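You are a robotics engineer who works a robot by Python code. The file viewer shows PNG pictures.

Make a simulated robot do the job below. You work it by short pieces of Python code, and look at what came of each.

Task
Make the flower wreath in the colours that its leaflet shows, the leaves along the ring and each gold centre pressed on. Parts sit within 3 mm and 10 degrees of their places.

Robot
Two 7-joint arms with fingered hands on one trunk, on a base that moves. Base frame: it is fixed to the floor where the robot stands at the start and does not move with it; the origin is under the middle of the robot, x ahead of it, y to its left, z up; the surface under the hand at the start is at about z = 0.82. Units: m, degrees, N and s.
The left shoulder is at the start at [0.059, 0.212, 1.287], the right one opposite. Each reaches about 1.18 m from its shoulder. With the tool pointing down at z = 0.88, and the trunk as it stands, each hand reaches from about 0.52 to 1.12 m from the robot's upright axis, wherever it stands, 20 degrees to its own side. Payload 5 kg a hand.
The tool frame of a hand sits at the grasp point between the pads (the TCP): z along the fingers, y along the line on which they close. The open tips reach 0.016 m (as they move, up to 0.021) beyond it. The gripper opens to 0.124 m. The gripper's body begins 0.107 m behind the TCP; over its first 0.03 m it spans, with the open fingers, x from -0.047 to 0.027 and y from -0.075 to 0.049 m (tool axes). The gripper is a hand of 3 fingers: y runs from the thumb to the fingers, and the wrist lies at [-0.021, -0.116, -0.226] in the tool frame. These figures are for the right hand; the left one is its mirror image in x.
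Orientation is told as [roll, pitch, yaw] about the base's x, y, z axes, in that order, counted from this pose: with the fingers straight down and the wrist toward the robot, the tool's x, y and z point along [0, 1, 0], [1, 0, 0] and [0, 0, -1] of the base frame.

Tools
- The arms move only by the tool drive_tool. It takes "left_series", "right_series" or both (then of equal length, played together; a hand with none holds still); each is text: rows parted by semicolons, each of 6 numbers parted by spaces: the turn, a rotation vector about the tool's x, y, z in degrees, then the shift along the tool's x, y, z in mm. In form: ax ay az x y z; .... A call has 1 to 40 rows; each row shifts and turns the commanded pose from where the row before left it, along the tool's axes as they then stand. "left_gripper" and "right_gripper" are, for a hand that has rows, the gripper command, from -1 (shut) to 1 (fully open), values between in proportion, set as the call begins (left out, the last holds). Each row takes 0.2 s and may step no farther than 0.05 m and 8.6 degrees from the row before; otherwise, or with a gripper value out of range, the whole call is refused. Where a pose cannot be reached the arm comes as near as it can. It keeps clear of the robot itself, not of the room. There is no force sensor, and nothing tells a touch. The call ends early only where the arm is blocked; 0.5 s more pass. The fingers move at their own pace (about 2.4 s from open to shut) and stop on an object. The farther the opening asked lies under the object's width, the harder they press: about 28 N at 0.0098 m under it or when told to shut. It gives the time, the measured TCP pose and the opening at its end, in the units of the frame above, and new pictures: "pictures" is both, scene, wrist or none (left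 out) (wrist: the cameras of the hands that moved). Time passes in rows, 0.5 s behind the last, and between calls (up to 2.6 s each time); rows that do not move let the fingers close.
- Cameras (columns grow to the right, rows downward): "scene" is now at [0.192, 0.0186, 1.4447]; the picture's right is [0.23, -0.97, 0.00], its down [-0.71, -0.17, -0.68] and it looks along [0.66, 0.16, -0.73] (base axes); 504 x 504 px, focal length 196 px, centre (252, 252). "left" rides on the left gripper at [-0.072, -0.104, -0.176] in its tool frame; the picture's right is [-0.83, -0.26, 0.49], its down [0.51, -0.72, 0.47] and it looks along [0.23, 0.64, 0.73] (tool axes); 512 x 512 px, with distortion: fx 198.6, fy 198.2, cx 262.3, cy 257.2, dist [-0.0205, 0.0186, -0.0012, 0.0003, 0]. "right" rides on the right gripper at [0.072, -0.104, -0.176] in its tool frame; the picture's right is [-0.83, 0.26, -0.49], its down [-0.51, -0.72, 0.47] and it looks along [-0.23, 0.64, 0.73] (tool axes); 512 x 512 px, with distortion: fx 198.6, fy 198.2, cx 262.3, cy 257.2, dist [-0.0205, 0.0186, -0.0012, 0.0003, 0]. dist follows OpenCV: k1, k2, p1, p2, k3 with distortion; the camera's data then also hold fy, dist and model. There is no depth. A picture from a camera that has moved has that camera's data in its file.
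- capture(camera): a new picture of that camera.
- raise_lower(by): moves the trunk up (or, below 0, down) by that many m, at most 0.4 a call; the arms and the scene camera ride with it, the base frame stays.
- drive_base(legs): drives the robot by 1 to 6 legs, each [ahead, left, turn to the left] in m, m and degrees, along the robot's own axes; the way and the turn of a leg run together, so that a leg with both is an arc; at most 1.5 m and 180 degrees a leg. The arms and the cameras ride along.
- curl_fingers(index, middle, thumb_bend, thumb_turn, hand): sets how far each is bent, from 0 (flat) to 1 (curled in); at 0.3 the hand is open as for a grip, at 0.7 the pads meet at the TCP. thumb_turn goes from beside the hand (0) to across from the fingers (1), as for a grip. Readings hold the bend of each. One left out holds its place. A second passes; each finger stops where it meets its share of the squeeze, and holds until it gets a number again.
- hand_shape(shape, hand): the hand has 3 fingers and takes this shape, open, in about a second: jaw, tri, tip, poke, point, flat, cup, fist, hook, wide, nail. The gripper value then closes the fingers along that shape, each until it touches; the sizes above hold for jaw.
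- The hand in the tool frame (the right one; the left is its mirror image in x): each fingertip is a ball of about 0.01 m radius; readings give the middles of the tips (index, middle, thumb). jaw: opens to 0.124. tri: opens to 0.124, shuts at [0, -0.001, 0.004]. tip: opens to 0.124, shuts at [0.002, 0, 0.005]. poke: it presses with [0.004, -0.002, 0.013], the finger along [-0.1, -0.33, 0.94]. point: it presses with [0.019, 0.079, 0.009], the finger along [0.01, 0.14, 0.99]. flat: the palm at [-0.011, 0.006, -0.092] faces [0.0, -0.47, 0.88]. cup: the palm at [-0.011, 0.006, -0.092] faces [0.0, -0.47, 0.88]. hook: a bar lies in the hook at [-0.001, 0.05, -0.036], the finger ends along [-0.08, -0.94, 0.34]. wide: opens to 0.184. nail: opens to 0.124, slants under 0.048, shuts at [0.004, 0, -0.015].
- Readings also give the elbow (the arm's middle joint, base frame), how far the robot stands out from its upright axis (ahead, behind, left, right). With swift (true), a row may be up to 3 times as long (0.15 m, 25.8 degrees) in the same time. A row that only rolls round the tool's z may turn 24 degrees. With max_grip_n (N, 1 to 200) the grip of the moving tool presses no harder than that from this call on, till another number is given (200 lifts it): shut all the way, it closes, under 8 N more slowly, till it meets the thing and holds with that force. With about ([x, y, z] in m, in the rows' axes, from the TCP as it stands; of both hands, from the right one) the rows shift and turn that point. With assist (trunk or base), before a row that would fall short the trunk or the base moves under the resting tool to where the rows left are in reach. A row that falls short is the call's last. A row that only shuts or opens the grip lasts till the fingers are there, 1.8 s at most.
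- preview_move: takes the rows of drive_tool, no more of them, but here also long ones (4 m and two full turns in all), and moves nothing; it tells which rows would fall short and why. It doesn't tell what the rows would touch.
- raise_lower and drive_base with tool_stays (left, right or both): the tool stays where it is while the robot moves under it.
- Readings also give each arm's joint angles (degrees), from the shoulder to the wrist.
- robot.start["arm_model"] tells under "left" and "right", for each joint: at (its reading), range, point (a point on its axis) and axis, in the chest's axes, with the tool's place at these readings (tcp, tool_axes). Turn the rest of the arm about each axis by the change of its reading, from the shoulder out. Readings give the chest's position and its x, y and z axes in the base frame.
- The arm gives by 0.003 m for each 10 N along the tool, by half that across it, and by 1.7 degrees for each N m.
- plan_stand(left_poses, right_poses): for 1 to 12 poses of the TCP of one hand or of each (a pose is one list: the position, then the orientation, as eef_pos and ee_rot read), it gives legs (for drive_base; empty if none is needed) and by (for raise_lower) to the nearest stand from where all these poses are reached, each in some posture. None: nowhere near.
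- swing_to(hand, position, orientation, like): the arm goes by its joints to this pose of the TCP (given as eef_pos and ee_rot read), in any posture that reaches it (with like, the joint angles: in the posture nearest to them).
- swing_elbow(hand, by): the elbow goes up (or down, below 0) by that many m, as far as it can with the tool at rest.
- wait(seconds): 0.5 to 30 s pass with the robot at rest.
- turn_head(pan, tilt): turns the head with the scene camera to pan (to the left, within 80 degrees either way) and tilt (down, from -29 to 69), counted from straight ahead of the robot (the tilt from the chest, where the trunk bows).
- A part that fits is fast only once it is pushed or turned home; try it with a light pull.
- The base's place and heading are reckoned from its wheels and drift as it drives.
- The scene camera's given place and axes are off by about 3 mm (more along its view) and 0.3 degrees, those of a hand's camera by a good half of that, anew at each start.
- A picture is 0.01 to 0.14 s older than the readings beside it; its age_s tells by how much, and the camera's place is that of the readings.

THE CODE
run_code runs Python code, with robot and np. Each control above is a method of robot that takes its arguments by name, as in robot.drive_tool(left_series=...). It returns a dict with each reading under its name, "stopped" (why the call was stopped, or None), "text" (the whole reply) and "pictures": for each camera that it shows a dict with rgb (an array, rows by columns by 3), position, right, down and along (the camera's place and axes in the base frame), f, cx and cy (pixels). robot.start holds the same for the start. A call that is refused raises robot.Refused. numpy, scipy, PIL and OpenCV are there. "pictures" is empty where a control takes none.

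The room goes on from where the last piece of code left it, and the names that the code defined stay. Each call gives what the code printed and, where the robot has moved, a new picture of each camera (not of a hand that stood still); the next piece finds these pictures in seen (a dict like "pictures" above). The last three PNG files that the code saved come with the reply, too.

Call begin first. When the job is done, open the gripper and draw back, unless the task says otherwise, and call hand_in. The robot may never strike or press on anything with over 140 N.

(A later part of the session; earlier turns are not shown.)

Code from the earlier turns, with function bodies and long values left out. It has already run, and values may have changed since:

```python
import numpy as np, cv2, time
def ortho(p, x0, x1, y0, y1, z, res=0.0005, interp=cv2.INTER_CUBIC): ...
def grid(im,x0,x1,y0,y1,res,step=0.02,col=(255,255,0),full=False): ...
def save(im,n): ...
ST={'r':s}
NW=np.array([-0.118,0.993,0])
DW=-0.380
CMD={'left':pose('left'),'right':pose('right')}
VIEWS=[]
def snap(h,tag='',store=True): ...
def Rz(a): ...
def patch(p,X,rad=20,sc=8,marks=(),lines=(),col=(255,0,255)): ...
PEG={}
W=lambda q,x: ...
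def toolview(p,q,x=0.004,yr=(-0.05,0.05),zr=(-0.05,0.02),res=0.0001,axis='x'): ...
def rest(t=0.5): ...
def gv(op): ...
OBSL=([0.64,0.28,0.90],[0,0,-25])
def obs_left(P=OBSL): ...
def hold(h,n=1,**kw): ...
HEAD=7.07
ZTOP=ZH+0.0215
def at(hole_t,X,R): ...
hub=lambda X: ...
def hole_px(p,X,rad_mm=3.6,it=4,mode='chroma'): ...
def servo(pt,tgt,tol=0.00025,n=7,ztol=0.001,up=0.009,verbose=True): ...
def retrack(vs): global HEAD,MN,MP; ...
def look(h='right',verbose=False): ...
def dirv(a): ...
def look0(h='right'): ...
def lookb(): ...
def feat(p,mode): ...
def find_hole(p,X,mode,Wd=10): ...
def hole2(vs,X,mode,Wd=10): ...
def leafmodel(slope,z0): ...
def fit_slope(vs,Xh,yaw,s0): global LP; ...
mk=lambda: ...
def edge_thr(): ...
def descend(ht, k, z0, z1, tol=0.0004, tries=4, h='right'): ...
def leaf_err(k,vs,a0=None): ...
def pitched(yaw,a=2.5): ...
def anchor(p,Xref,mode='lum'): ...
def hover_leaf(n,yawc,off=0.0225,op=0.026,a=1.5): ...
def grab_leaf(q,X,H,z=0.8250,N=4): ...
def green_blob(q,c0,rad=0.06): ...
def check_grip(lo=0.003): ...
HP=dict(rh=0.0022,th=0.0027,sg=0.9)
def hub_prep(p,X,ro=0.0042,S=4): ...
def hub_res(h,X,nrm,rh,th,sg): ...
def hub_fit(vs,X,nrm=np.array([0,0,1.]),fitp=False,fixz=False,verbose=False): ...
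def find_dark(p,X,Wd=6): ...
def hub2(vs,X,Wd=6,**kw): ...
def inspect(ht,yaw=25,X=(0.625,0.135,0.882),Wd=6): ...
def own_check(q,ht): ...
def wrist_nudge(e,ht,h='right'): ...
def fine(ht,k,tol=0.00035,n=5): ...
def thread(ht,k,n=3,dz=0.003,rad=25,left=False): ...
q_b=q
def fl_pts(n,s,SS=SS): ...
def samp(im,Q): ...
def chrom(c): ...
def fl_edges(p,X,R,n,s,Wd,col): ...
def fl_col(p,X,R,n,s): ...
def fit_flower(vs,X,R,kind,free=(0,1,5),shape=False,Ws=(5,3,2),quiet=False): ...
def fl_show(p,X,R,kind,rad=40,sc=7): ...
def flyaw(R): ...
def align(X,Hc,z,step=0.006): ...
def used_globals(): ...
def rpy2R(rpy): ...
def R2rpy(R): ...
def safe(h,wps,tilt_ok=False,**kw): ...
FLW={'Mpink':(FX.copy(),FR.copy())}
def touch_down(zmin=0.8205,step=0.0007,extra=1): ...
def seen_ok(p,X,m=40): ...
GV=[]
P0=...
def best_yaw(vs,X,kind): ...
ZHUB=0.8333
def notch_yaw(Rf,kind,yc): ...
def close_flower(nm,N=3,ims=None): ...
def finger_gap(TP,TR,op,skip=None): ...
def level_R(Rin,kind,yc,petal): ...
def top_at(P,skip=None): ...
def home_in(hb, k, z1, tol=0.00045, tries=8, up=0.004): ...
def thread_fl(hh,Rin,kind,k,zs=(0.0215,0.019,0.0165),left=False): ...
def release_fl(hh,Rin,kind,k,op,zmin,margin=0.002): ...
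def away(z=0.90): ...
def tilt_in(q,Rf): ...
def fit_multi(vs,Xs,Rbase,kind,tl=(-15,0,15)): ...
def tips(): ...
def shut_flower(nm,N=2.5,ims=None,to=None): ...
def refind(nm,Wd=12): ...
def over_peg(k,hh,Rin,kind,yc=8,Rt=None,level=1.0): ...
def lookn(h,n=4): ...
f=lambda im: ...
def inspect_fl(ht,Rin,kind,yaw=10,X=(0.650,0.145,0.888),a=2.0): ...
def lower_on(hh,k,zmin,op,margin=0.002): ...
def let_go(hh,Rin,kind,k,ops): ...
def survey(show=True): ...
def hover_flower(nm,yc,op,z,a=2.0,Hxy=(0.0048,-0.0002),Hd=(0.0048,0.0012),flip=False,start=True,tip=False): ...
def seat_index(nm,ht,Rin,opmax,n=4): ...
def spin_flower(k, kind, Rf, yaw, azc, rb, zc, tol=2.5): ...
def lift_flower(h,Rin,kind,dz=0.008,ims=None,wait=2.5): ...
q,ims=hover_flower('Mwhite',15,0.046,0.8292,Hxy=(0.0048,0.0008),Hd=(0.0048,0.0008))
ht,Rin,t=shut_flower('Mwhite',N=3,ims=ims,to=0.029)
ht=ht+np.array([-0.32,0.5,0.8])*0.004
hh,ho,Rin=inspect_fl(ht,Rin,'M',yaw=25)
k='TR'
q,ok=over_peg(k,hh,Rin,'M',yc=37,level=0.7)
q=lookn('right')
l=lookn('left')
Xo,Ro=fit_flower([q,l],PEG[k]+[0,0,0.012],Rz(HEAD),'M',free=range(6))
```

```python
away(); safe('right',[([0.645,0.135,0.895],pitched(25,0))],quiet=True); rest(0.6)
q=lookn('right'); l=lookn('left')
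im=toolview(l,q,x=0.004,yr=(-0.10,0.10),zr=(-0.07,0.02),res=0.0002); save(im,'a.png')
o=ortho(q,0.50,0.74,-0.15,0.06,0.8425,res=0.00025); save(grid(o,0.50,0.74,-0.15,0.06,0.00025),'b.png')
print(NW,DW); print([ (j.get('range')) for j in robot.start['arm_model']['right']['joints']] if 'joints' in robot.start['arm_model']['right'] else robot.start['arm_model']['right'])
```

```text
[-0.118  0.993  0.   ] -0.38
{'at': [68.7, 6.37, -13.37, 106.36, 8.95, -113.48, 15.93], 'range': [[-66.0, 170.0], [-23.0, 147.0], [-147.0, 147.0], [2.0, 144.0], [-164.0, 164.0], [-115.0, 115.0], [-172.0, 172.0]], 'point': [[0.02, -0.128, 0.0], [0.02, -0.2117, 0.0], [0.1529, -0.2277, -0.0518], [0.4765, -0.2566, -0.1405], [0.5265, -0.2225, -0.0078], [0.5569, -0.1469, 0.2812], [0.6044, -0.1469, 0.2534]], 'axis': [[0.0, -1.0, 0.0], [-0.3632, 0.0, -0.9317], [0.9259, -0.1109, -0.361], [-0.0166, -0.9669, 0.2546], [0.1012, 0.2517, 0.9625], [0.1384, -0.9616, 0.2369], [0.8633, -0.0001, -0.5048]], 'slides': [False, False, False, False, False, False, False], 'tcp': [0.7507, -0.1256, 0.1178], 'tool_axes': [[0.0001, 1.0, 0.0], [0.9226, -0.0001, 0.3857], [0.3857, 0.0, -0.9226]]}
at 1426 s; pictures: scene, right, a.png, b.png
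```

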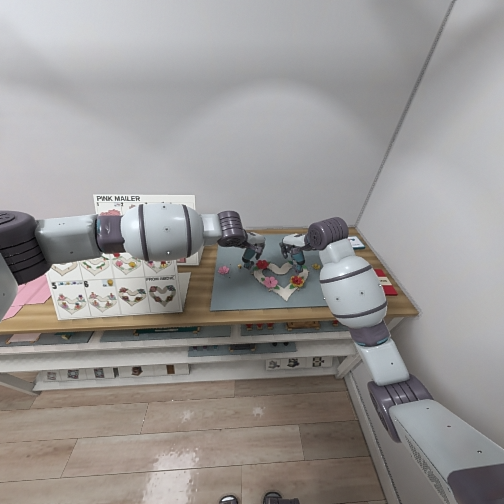

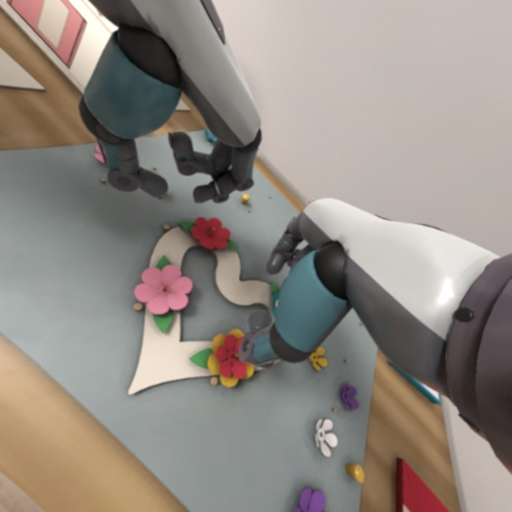

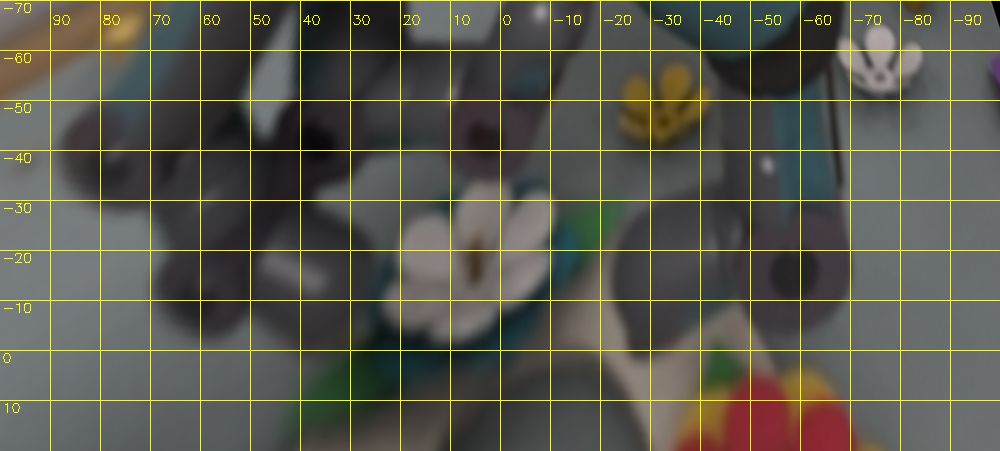

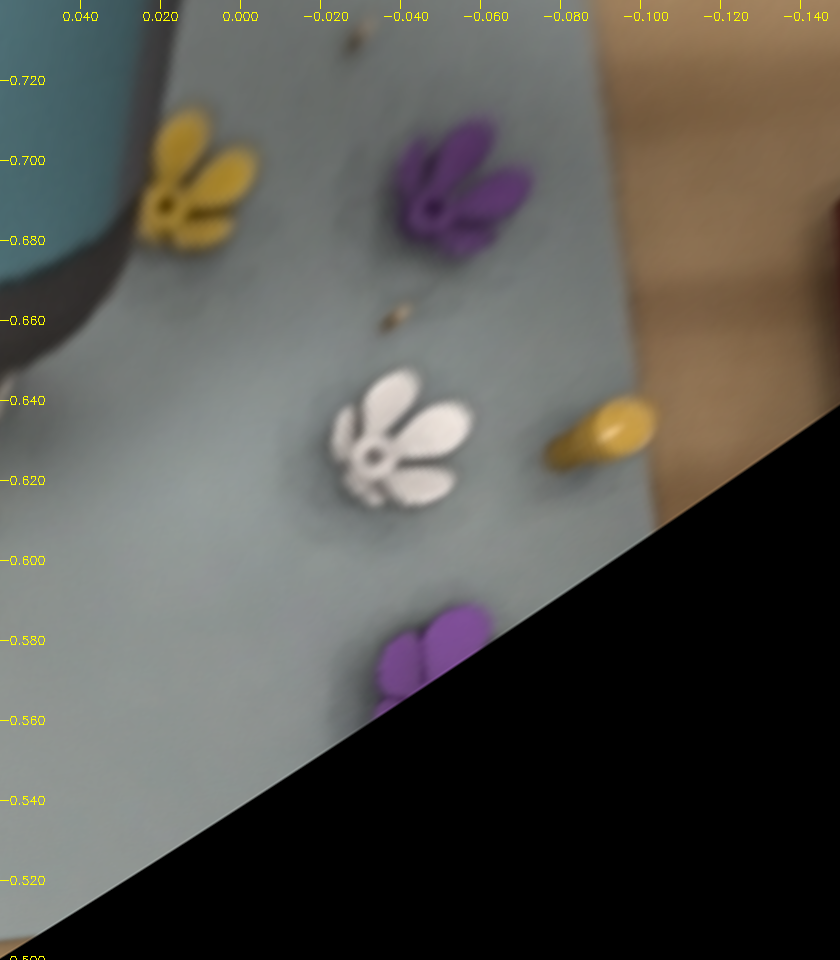

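```python
hold('right',1,right_gripper=gv(0.041))
safe('right',[([0.64,0.06,0.905],[0,0,0],0.025),([0.60,-0.02,0.905],[0,0,-25],0.02),([0.565,-0.058,0.89],pitched(-33,2),0.02)]); rest(0.6)
q2=lookn('right'); print(q2['n'],ST['r']['right_opening'])
FLW['Mpurple']=fit_flower([q2],FLW['Mpurple'][0],FLW['Mpurple'][1],'M')
Xc=np.array([0.632,-0.0935,0.8445])
save(np.hstack([patch(p,Xc,20,12,marks=[Xc,Xc-[0,0,0.0152]]) for p in (q,q2)]),'a.png')
```

```text
right at [0.5651, -0.0576, 0.8913] [0.1, -1.9, -33.0] op 0.0412 j [32.5, 18.7, 1.2, 123.1, -5.9, -102.8, 37.6] gaps 0.177 0.147 0.452
71 0.0412
flower [566.33 -56.21 833.3 ] rpy [ 0.   0.  56.8] [55] 0.1
at 1433 s; pictures: scene, right, a.png
```

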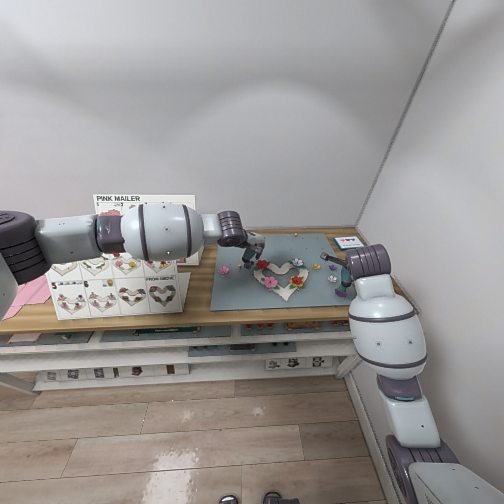

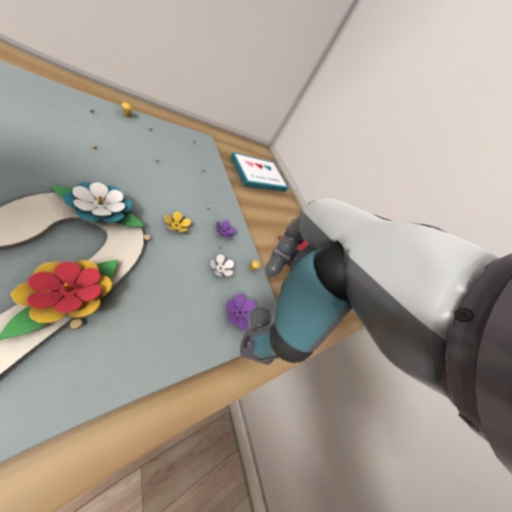

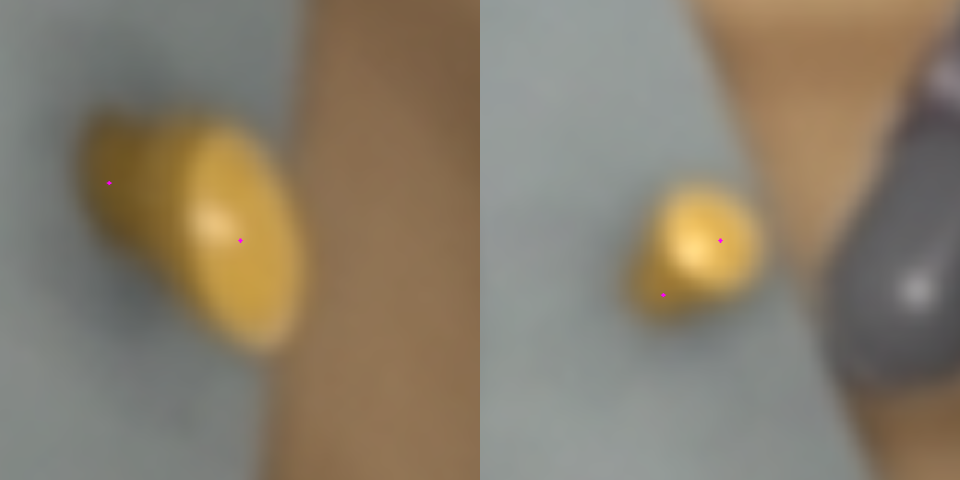

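```python
q,ims=hover_flower('Mpurple',-33,0.041,0.8292,Hxy=(0.0048,0.0010),Hd=(0.0048,0.0016),start=False)
ht,Rin,t=shut_flower('Mpurple',N=3,ims=ims,to=0.029)
if np.abs(t).max()<11:
    ht,Rin=lift_flower(ht,Rin,'M',dz=0.005,ims=ims)
    ht,Rin=lift_flower(ht,Rin,'M',dz=0.004,ims=ims,wait=4)
```

```text
flower [566.24 -56.55 833.3 ] rpy [ 0.   0.  56.3] [49] 0.06 
0 hub [ 4.8  0.4 13.2] z 0.8465 dyaw 0.3 | 0 hub [4.8 0.5 7.5] z 0.8407 dyaw 0.4 | 0 hub [ 4.8 -0.4  2.7] z 0.836 dyaw 0.4 | 0 hub [4.4 1.4 3.2] z 0.8365 dyaw 0.5 | 0 hub [ 5.4  1.6 -1. ] z 0.8322 dyaw 0.4 | 0 hub [ 4.9  0.6 -3.8] z 0.8295 dyaw 0.4 | 
tilt [ 0.9 -0.3] [[4.6, 29.7, -15.1], [3.1, -31.7, -17.1]]
shut [[4.1, 26.1, -14.6], [2.9, -27.6, -16.3]] 0.0324
flower [563.97 -54.44 833.3 ] rpy [-0.2 -2.7 57.5] [38] 0.07 
hub in tool [ 5.2 -1.  -3.1] leans to index / to +x [-0.2 -2.7]
up [[4.2, 24.3, -14.4], [1.9, -25.6, -15.8]] 0.0287 [0.5617, -0.0608, 0.8341]
flower [562.31 -53.15 837.35] rpy [ 0.8 -6.1 58. ] [39] 0.11 
[ 6.5 -3.2 -3.2] [ 1.  -6.1]
up [[4.2, 24.3, -14.4], [1.9, -25.6, -15.8]] 0.0287 [0.5621, -0.0594, 0.8383]
flower [562.7  -53.72 840.83] rpy [ 0.4 -4.  59.8] [33] 0.09 
[ 5.8 -2.7 -3.2] [ 0.6 -4. ]
at 1453 s; pictures: scene, right, a.png
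```

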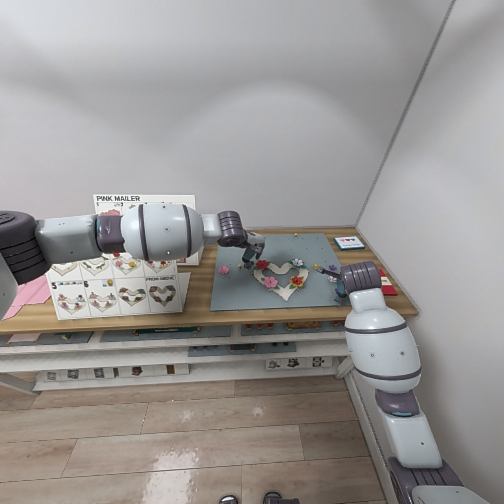

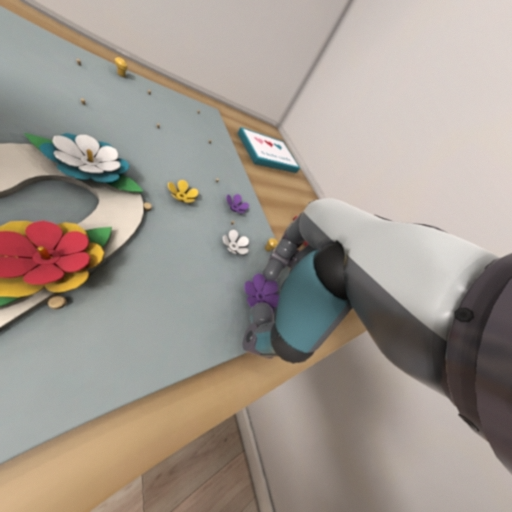

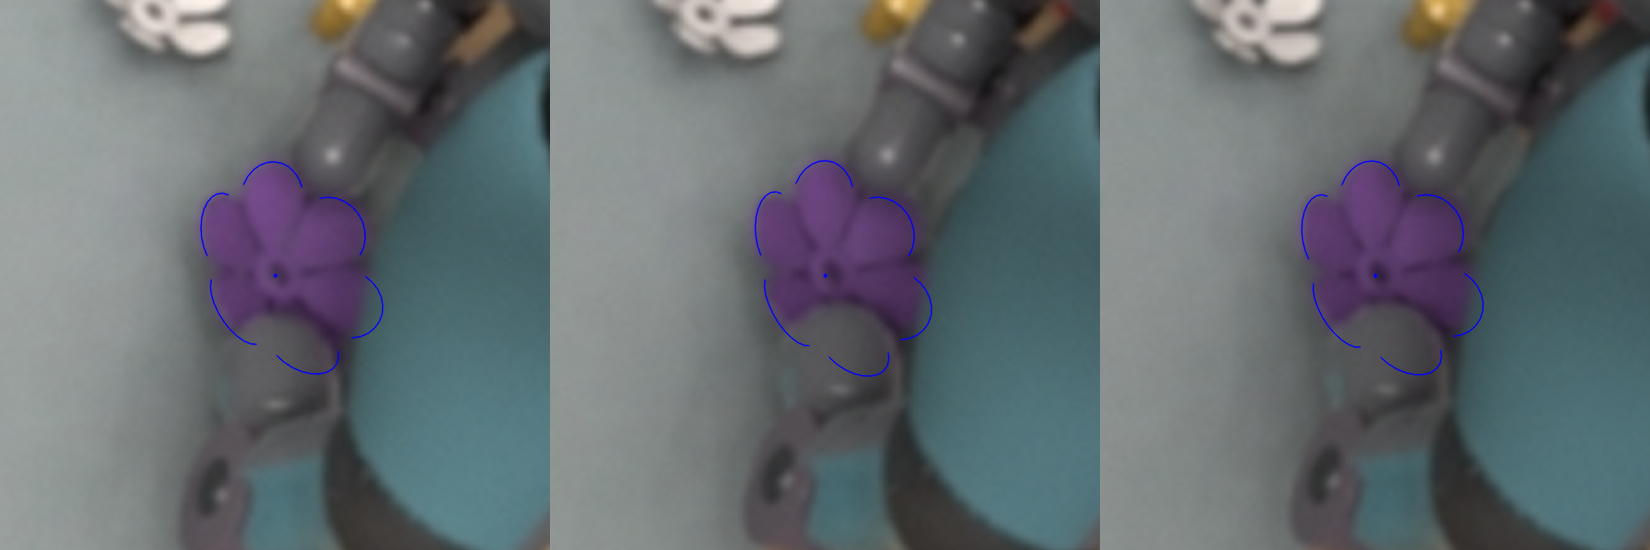

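```python
ht=ht+np.array([-0.32,0.5,0.8])*0.004
hh,ho,Rin=inspect_fl(ht,Rin,'M',yaw=15)
k='BL'
q,ok=over_peg(k,hh,Rin,'M',yc=-23,level=0.7); print(q['n'],q['med'])
```

```text
flower [651.7  142.49 888.19] rpy [  0.3   0.9 109.2] [37, 42] 0.08 
hub [652.52 142.36 886.99] rms 1.2  [[-34.0, 86.0, 61.0], [-25.0, 19.0, 51.0]]
142 149 0.05 0.05 hole in tool [3.16 1.37 1.53] outline [3.49 0.65 0.3 ]
flower [651.59 142.54 888.29] rpy [  0.4   0.9 109.1] [37, 42] 0.07 
hub [652.51 142.37 886.98] rms 1.3  [[-35.0, 90.0, 65.0], [-24.0, 17.0, 50.0]]
142 147 0.05 0.05 hole in tool [3.17 1.37 1.53] outline [3.56 0.56 0.19]
opening 0.0287
hand [  0.6  -2.2 -27.8] finger gap at hub 20/17/14: [10.9, 7.9, 4.9]
left at [0.4603, 0.5004, 1.169] [0.0, -0.3, 0.0] op 0.0233 j [123.4, 64.8, -86.8, 133.0, 69.5, -78.9, 63.5] gaps 0.194 0.467 0.129
right at [0.5869, 0.2081, 0.8826] [0.6, -2.3, -28.1] op 0.0287 j [44.9, 9.4, -27.9, 114.0, -16.4, -108.9, 53.9] gaps 0.268 0.107 0.208
  hole seen vs model [-0.02  0.53  0.  ] 0.0287
88 0.06079101724557507
at 1470 s; pictures: scene, right, left
```

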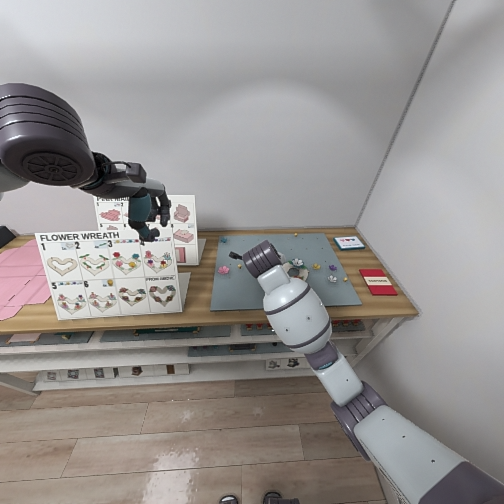

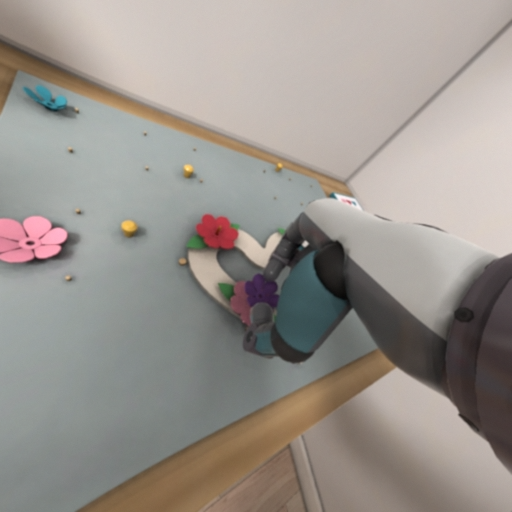

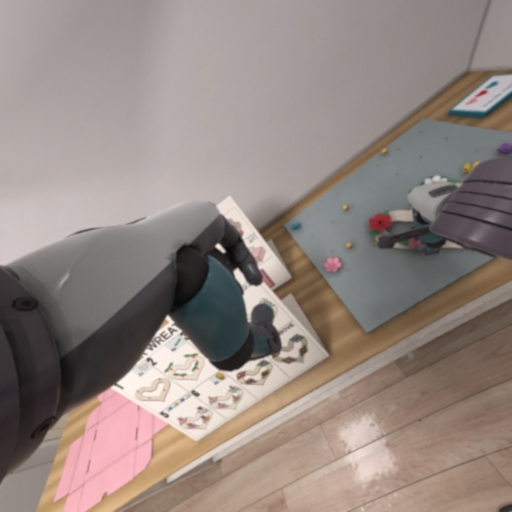

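```python
HP['th']=0.0038
hh=np.array([0.0040,0.0006,0.0004]); q=lookn('right'); Xo=hub_fit([q],W(q,hh),fixz=True,verbose=True); print((q['TR'].T@(Xo-q['TP'])*1000).round(2))
hh=0.5*(hh+q['TR'].T@(Xo-q['TP'])); hb=hh-0.003*Rin[:,2]
save(np.clip(patch(q,Xo,16,18,marks=[W(q,hh)])*2.0,0,255).astype(np.uint8),'b.png')
q,ok=home_in(hb,k,ZTOP+0.0022)
if ok: q=thread_fl(hh,Rin,'M',k,zs=(0.0235,0.0205,0.018))
```

```text
hub [587.35 212.95 870.1 ] rms 0.4  [[-23.0, -15.0, 54.0]]
[3.89 0.63 0.4 ]
[[1.0, -2.3, 32.0], [0.0, -1.4, 31.1], [0.6, -0.1, 29.9], [-0.6, 0.1, 28.4], [0.2, 0.1, 27.1], [0.5, 0.1, 26.6], [0.3, 0.2, 25.3], [0.4, 0.0, 24.1]]
model-peg [-0.15 -0.21 23.13] outline-model [-0.1  -0.43  0.  ] 0.0287
model-peg [-0.14 -0.29 20.83] outline-model [ 0.08 -0.54  0.  ] 0.0287
model-peg [-0.04 -0.7  18.07] outline-model [ 0.01 -0.49  0.  ] 0.0287
at 1482 s; pictures: scene, right, b.png, a.png
```

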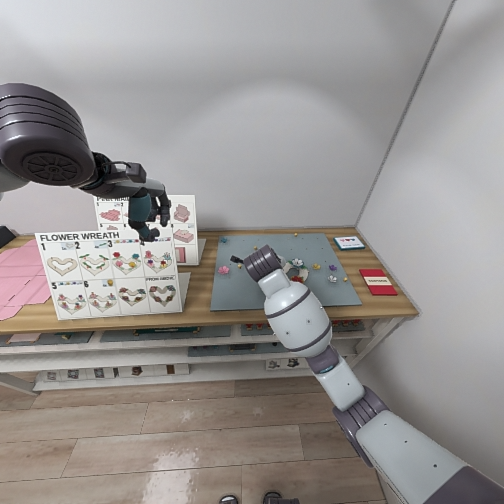

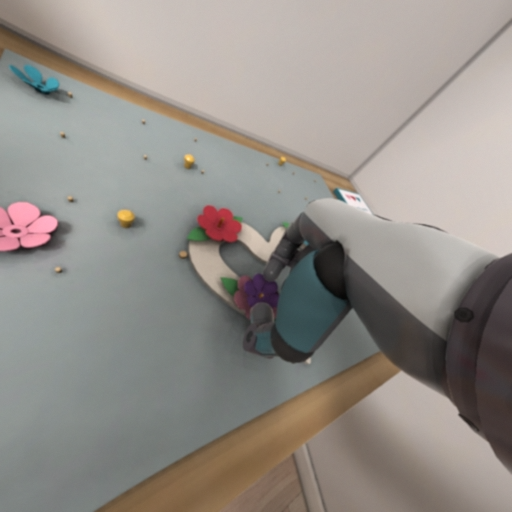

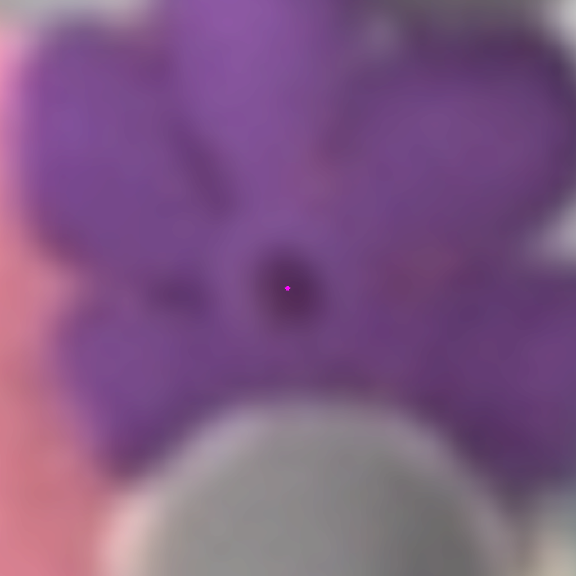

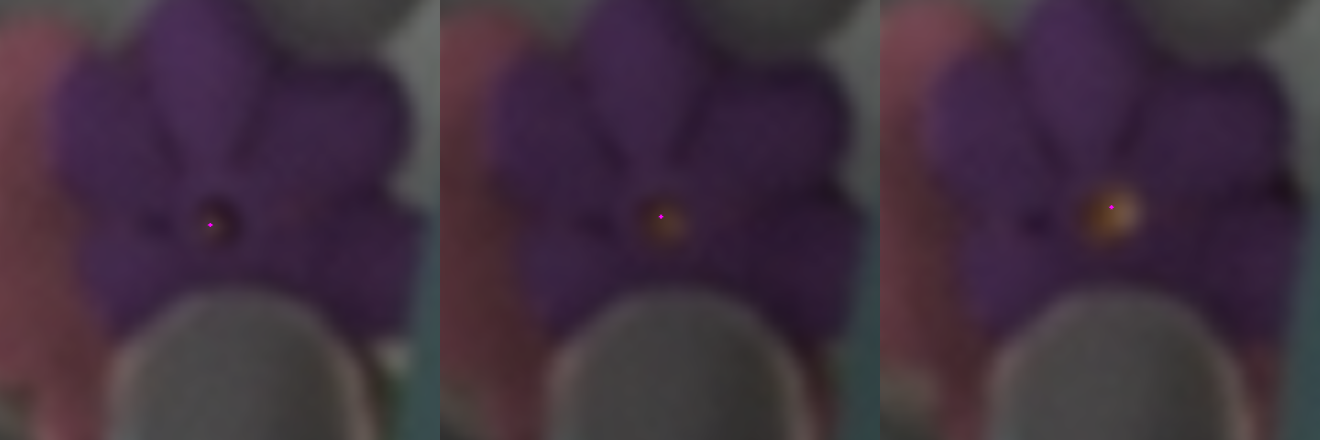

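```python
lower_on(hh,k,0.0140,0.047)
free=let_go(hh,Rin,'M',k,(0.040,0.047))
if free:
    away(); safe('right',[([0.63,0.33,0.905],[0,0,20])],quiet=True)
    q,ims=hover_flower('Mpink',26,0.046,0.8292,Hxy=(0.0048,0.0008),Hd=(0.0048,0.0008))
    ht,Rin,t=shut_flower('Mpink',N=3,ims=ims,to=0.029)
    if np.abs(t).max()<11:
        ht,Rin=lift_flower(ht,Rin,'M',dz=0.005,ims=ims)
        ht,Rin=lift_flower(ht,Rin,'M',dz=0.004,ims=ims,wait=4)
```

```text
release at [ 0.3  0.2 14.3] finger gap 4.0
flower [588.5  211.05 847.14] rpy [-1.6 -1.  67.7] [34] 0.14 
op 0.0393 seat offset [0.1 0.4 0. ] tilt 1.9 ring dx [ 0.4 -1.7  0.9 -0.  -0.3 -0.3]
flower [588.46 210.78 847.14] rpy [ 1.1  0.6 65.7] [39] 0.16 
op 0.0457 seat offset [0.1 0.1 0. ] tilt 1.3 ring dx [ 0.5 -1.7  0.9 -0.  -0.3 -0.3]
free
right at [0.6496, 0.4019, 0.8844] [0.0, -1.8, 26.0] op 0.0453 j [62.7, 12.0, -44.0, 96.3, 19.1, -81.8, 28.5] gaps 0.256 0.085 0.062
flower [645.27 407.12 833.3 ] rpy [ 0.   0.  -3.7] [58] 0.11 
flower [645.45 407.09 833.3 ] rpy [ 0.   0.  -4.1] [56] 0.09 
0 hub [ 4.3 -2.4 12.5] z 0.8459 dyaw -0.0 | 0 hub [4.9 0.  7.5] z 0.8408 dyaw 0.1 | 0 hub [4.7 1.4 5.1] z 0.8384 dyaw 0.3 | 0 hub [4.8 0.3 1.6] z 0.8349 dyaw -0.1 | 0 hub [ 4.9  0.1 -1.2] z 0.8321 dyaw 0.1 | 0 hub [ 4.6  0.9 -4.1] z 0.8292 dyaw 0.5 | 
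tilt [-0.3  1.7] [[3.4, 32.6, -13.9], [3.1, -34.5, -16.2]]
shut [[4.1, 24.0, -14.6], [2.9, -28.5, -16.6]] 0.032
flower [643.36 408.41 833.3 ] rpy [-3.2  2.4 -2.9] [48] 0.09 
hub in tool [ 4.7 -0.7 -3.2] leans to index / to +x [3.7 1.7]
up [[4.9, 24.0, -14.5], [3.3, -27.3, -16.1]] 0.0298 [0.6459, 0.4061, 0.8349]
flower [641.6  409.94 838.73] rpy [-1.5 -0.1 -2.2] [43] 0.06 
[ 5.9 -1.9 -3.2] [0.6 1.4]
up [[3.7, 23.5, -14.2], [3.3, -27.3, -16.1]] 0.0297 [0.646, 0.4047, 0.839]
flower [641.46 408.98 841.91] rpy [-1.3 -0.3 -3.4] [44] 0.12 
[ 5.6 -2.  -3.2] [0.4 1.3]
at 1515 s; pictures: scene, right, b.png, a.png
```

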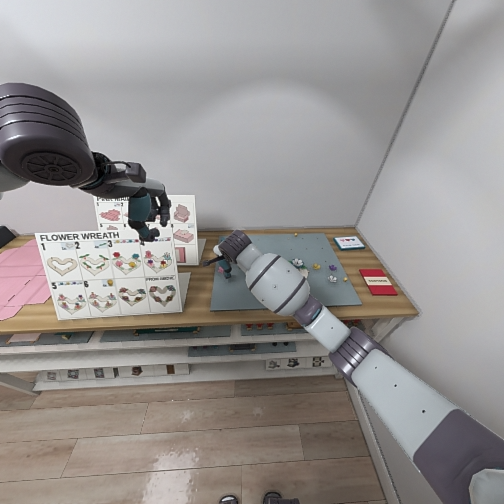

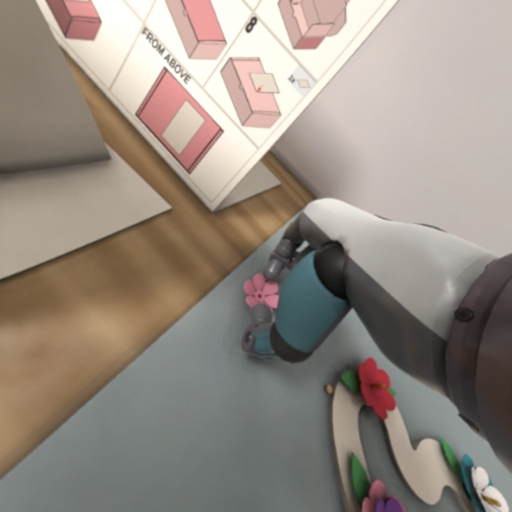

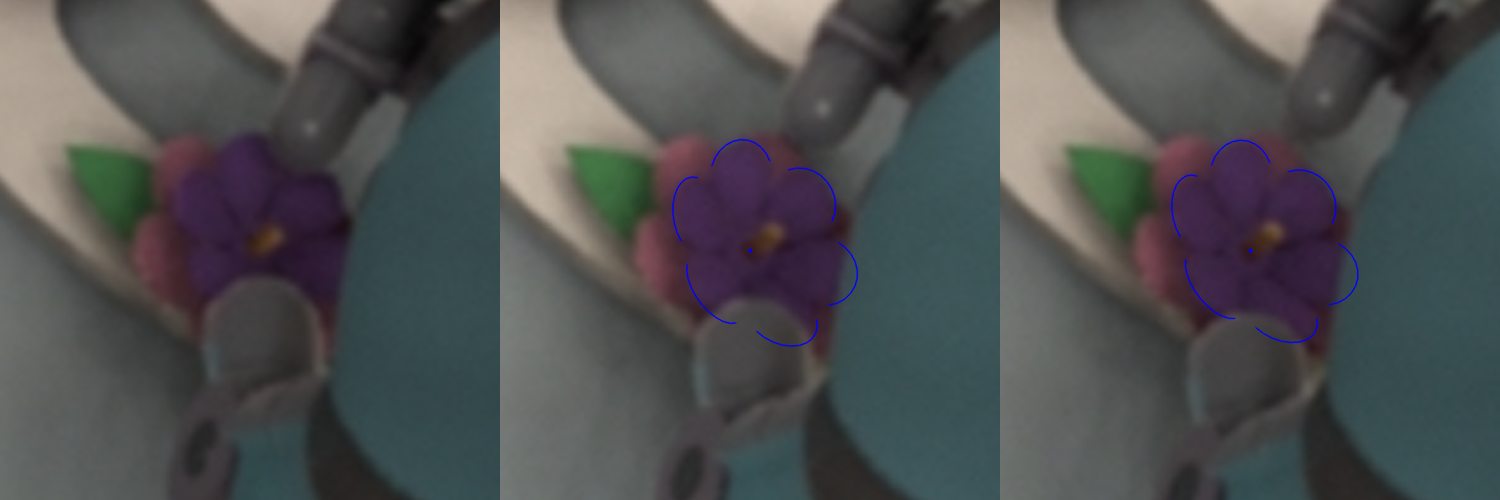

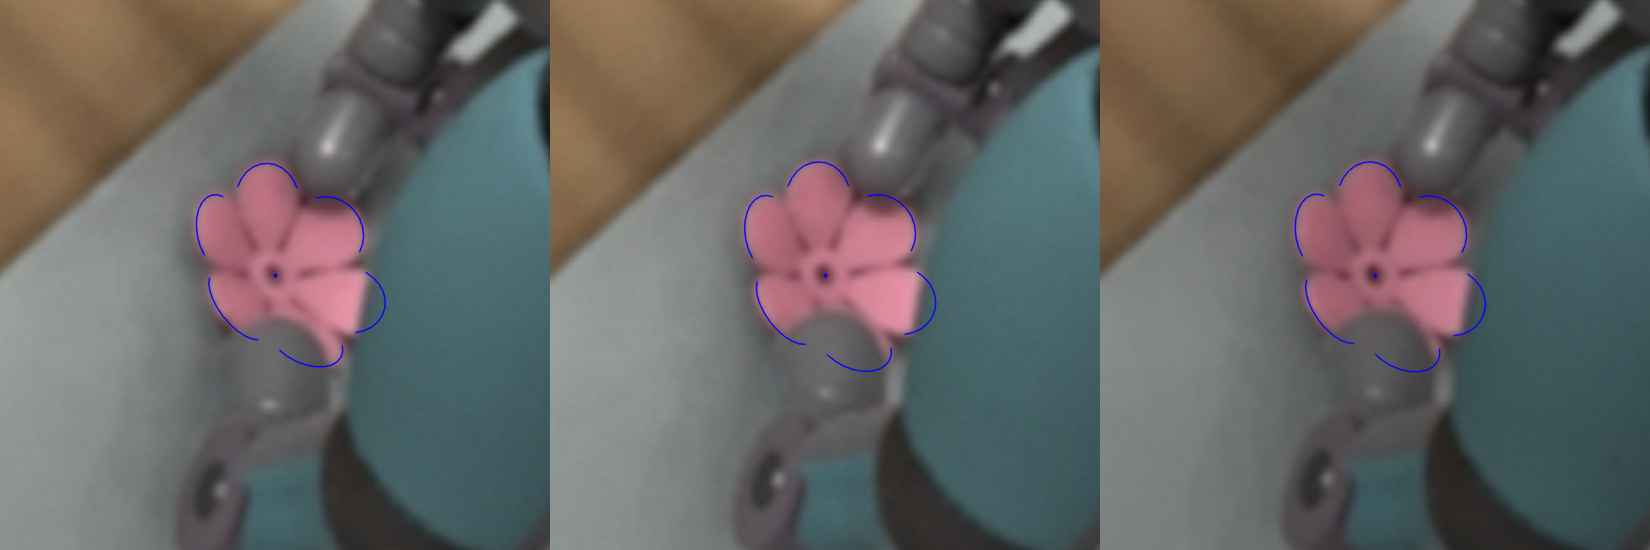

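```python
def inspect_fl(ht,Rin,kind,yaw=20,X=(0.650,0.145,0.890),a=2.0):
    Rt=pitched(yaw,a); p=CMD['right'][0]
    safe('right',[(np.r_[p[:2],max(p[2],0.895)],CMD['right'][1],0.012),(at(ht,np.r_[X[:2],0.899],Rt),Rt,0.025)],quiet=True); check_grip(0.003)
    if np.linalg.norm(CMD['left'][0]-OBSL[0])>0.01: obs_left()
    safe('right',[(at(ht,X,Rt),Rt,0.012)],quiet=True); rest(0.8); hs=[]; ho=[]
    snap('right'); snap('left'); retrack(VIEWS[-2:])
    for i in range(2):
        q=lookn('right'); l=lookn('left')
        Xo,Ro=fit_flower([q,l],W(q,ht),q['TR']@Rin,kind,free=range(6))
        Xh=hub_fit([q,l],Xo+0.0004*Ro[:,2],nrm=Ro[:,2],verbose=True); hs.append(q['TR'].T@(Xh-q['TP'])); ho.append(q['TR'].T@(Xo-q['TP']))
        print(q['n'],l['n'],round(q['med'],2),round(l['med'],2),'hole in tool',(hs[-1]*1000).round(2),'outline',(ho[-1]*1000).round(2))
    br=lambda im:np.clip(im*(150/np.mean(im)),0,255).astype(np.uint8)
    save(np.hstack([fl_show(p,Xo,Ro,kind,35,7) for p in (q,l)]+[br(patch(p,Xh,14,20,marks=[Xh]))[35:525,35:525] for p in (q,l)]),'b.png'); print('opening',ST['r']['right_opening'])
    IV[:]=[q,l]
    return np.mean(hs,0),np.mean(ho,0),q['TR'].T@Ro
IV=[]
ht=ht+np.array([-0.32,0.5,0.8])*0.004
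hh,ho,Rin=inspect_fl(ht,Rin,'M',yaw=25)
k='TL'
q,ok=over_peg(k,hh,Rin,'M',yc=37,level=0.7)
if ok and np.linalg.norm(hh-ho)<0.001: q=thread_fl(hh,Rin,'M',k,zs=(0.0235,0.0205,0.018))
```

```text
tuck 0.102 -> 0.151
left at [0.6397, 0.2807, 0.9007] [0.1, -0.1, -24.8] op 0.0233 j [104.9, 31.4, -99.3, 100.5, 52.0, -51.5, 51.5] gaps 0.116 0.202 0.059
ring moved [-0.03 -0.05] [[-0.6, 0.9], [-1.4, 1.0]] heading 6.65
flower [649.46 145.37 892.29] rpy [ 0.9 -0.7 -3.3] [44, 48] 0.23 
hub [649.73 145.87 892.26] rms 1.3  [[-37.0, 33.0, 94.0], [-30.0, 11.0, 79.0]]
148 156 0.05 0.06 hole in tool [ 4.87  0.1  -0.71] outline [ 4.53 -0.35 -0.75]
flower [649.39 145.34 892.32] rpy [ 0.7 -0.7 -3.3] [44, 48] 0.24 
hub [649.71 145.91 892.33] rms 1.2  [[-37.0, 32.0, 95.0], [-29.0, 7.0, 77.0]]
148 153 0.05 0.06 hole in tool [ 4.92  0.1  -0.79] outline [ 4.54 -0.43 -0.8 ]
opening 0.0298
hand [-0.2 -1.3 34.8] finger gap at hub 20/17/14: [8.3, 5.3, 2.3]
left at [0.4577, 0.5012, 1.1692] [0.1, 0.0, 0.1] op 0.0233 j [125.7, 65.0, -88.6, 133.1, 70.1, -78.4, 63.7] gaps 0.12 0.468 0.129
right at [0.6857, 0.2409, 0.8821] [-0.4, -1.2, 34.5] op 0.0298 j [56.4, 20.8, -28.2, 98.3, 32.1, -79.3, 5.1] gaps 0.18 0.088 0.23
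  hole seen vs model [ 0.07 -0.12  0.  ] 0.0298
[[-0.4, -1.0, 30.1], [-0.4, -1.0, 29.1], [-0.3, -0.1, 28.0], [-0.3, -0.1, 26.8], [0.7, -0.0, 25.5], [-0.1, 0.1, 23.7]]
model-peg [ 0.11  0.16 24.46] outline-model [-0.7  -0.28  0.  ] 0.0298
model-peg [ 0.29  0.1  20.28] outline-model [-0.76 -0.25  0.  ] 0.0298
model-peg [ 0.31  0.1  18.23] outline-model [-0.72 -0.15  0.  ] 0.0298
at 1549 s; pictures: scene, right, b.png, a.png
```

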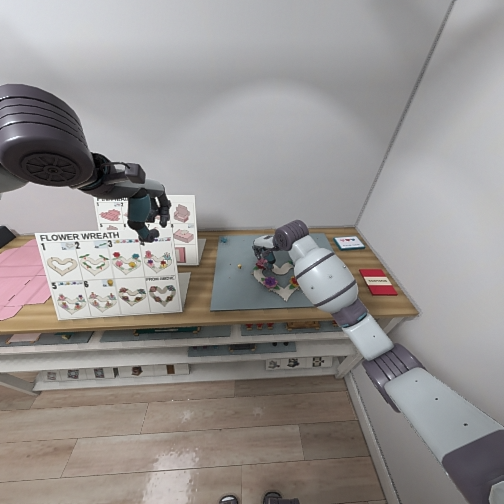

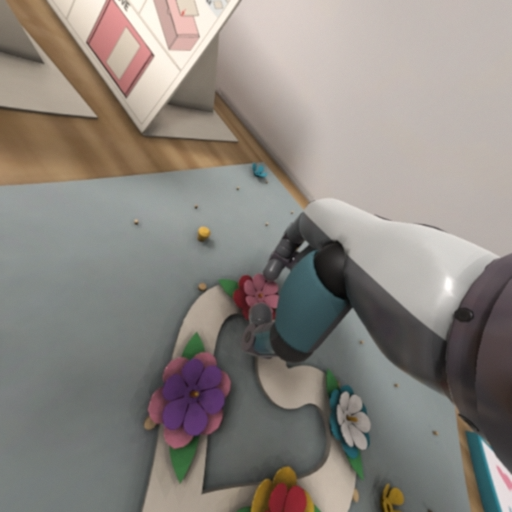

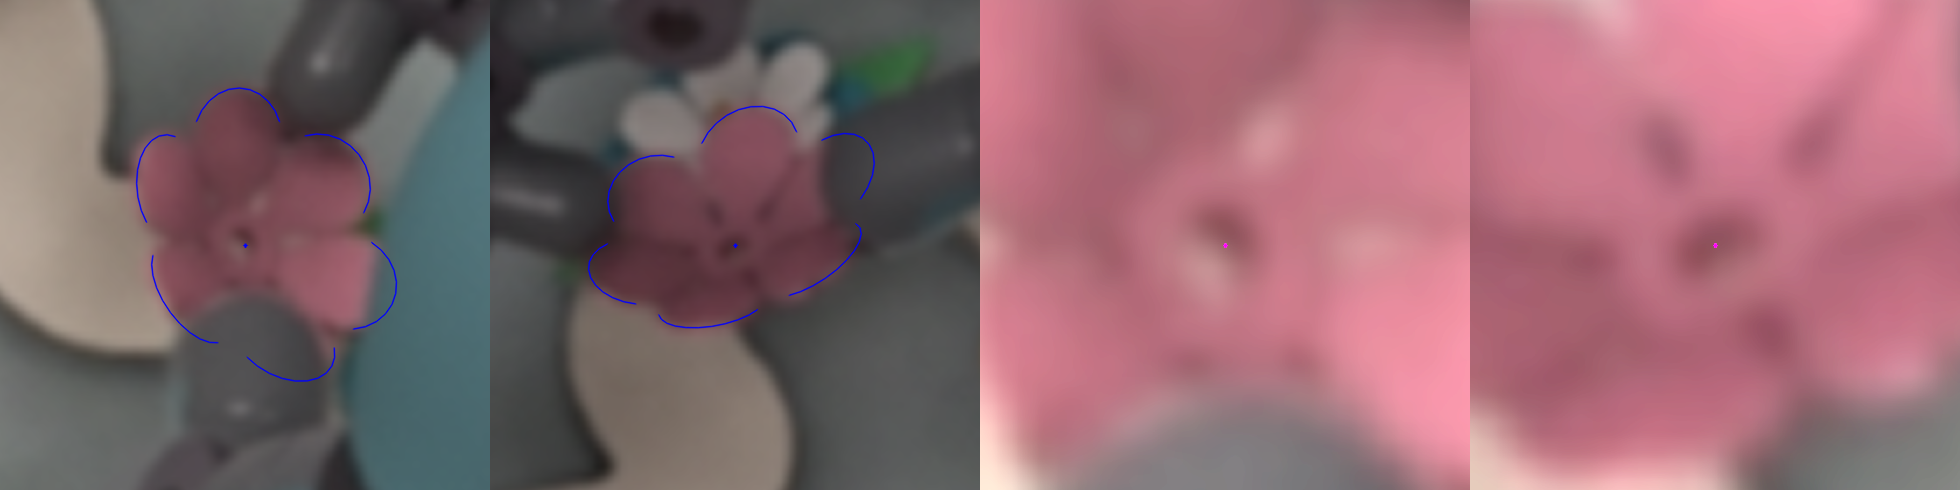

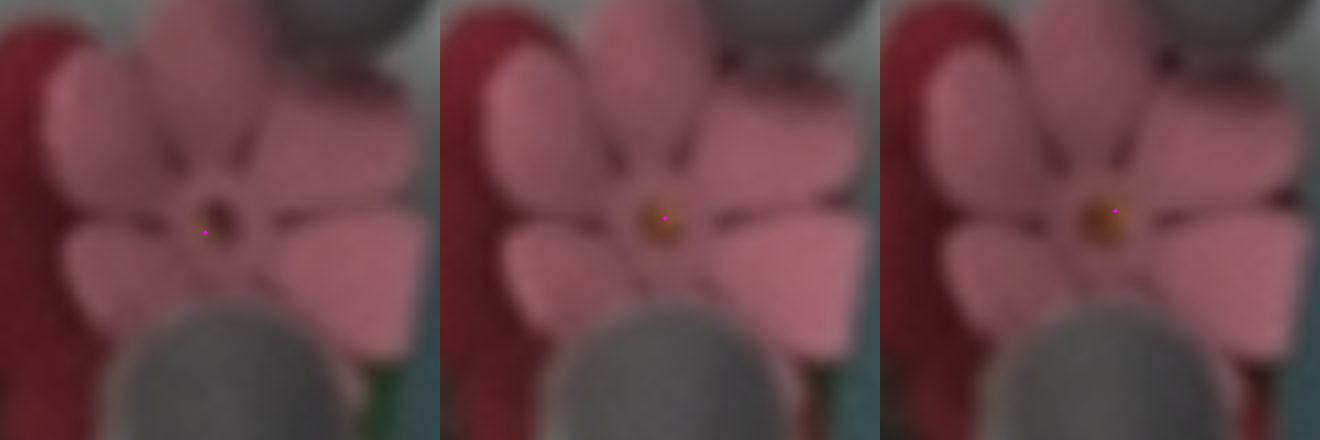

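```python
lower_on(hh,k,0.0140,0.047)
free=let_go(hh,Rin,'M',k,(0.040,0.047))
if free:
    away(); q,l=survey()
    for kk in PEG:
        leaf_err(kk,[q,l]); X1,R1=fit_flower([q,l],PEG[kk]+[0,0,0.012],Rz(HEAD),'M',free=range(6)); print('   ',kk,((X1-PEG[kk])*1000).round(1))
    for nm,vs in (('Swhite',[q]),('Spurple',[GV[9]]),('Syellow',[l]),('Steal',[q_b])):
        Xt=np.r_[P0[nm],ZHUB]; print(nm,end=' '); FLW[nm]=fit_flower(vs,Xt,best_yaw(vs,Xt,'S'),'S')
```

```text
release at [ 0.7  0.1 14.7] finger gap 2.9
flower [682.52 246.7  847.14] rpy [ 0.  -0.6  9.4] [48] 0.09 
op 0.0393 seat offset [-0.1 -0.1  0. ] tilt 0.6 ring dx [ 0.1 -0.9  0.4  0.5  0.1  1.2]
flower [682.49 246.71 847.14] rpy [-0.1 -0.5  9.4] [54] 0.1 
op 0.0469 seat offset [-0.1 -0.1  0. ] tilt 0.5 ring dx [ 0.1 -0.9  0.3  0.5  0.1  1.2]
free
tuck 0.099 -> 0.169
left at [0.619, 0.3207, 0.9388] [0.3, 0.0, -24.7] op 0.0233 j [107.6, 37.2, -98.5, 106.2, 54.8, -53.1, 49.8] gaps 0.157 0.239 0.069
ring moved [-0.12 -0.17] [[-0.4, -0.5], [-0.2, 0.0]] heading 6.51
193 0.05 [ 0.1  0.2  0.3  0.3  0.  -0.3] 185 0.05 [-0.2 -0.2 -1.1  0.8  0.3 -0.2]
leaf [682.75 246.43 838.56] rpy [ -3.2   0.5 -55.4] [35, 29] 0.09
  leaf TL angle error -1.5 offset [ 0.2 -0.   3.4]
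flower [682.72 246.22 846.56] rpy [ 0.3 -0.4  9.2] [53, 56] 0.07 
    TL [ 0.2 -0.2 11.4]
leaf [699.83  94.6  838.99] rpy [  -2.6   -0.5 -115.5] [44, 43] 0.08
  leaf TR angle error -2.5 offset [-0.2  0.4  3.9]
flower [699.95  94.64 846.88] rpy [-1.2 -1.4  8.8] [66, 66] 0.08 
    TR [-0.1  0.5 11.7]
leaf [586.94 211.84 839.13] rpy [  -9.9   -1.6 -124.6] [29, 35] 0.13
  leaf BL angle error 0.3 offset [-0.3  0.3  4. ]
flower [587.27 211.45 847.04] rpy [-1.2  0.3  6.5] [65, 64] 0.15 
    BL [ 0.  -0.1 11.9]
leaf [599.94 106.43 836.32] rpy [  3.1   4.3 -41.8] [39, 32] 0.15
  leaf BR angle error 0.3 offset [ 0.9 -0.8  1.2]
flower [599.29 106.91 846.51] rpy [0.5 0.2 8.2] [66, 65] 0.11 
    BR [ 0.3 -0.4 11.4]
Swhite flower [629.14 -40.3  833.3 ] rpy [0.  0.  1.9] [54] 0.12 
Spurple flower [694.49 -54.34 833.3 ] rpy [ 0.   0.  53.4] [32] 0.12 
Syellow flower [694.06  14.01 833.3 ] rpy [ 0.   0.  68.6] [53] 0.1 
Steal flower [841.13 438.42 833.3 ] rpy [  0.    0.  104.8] [52] 0.37
at 1565 s; pictures: scene, right, left, b.png, a.png
```

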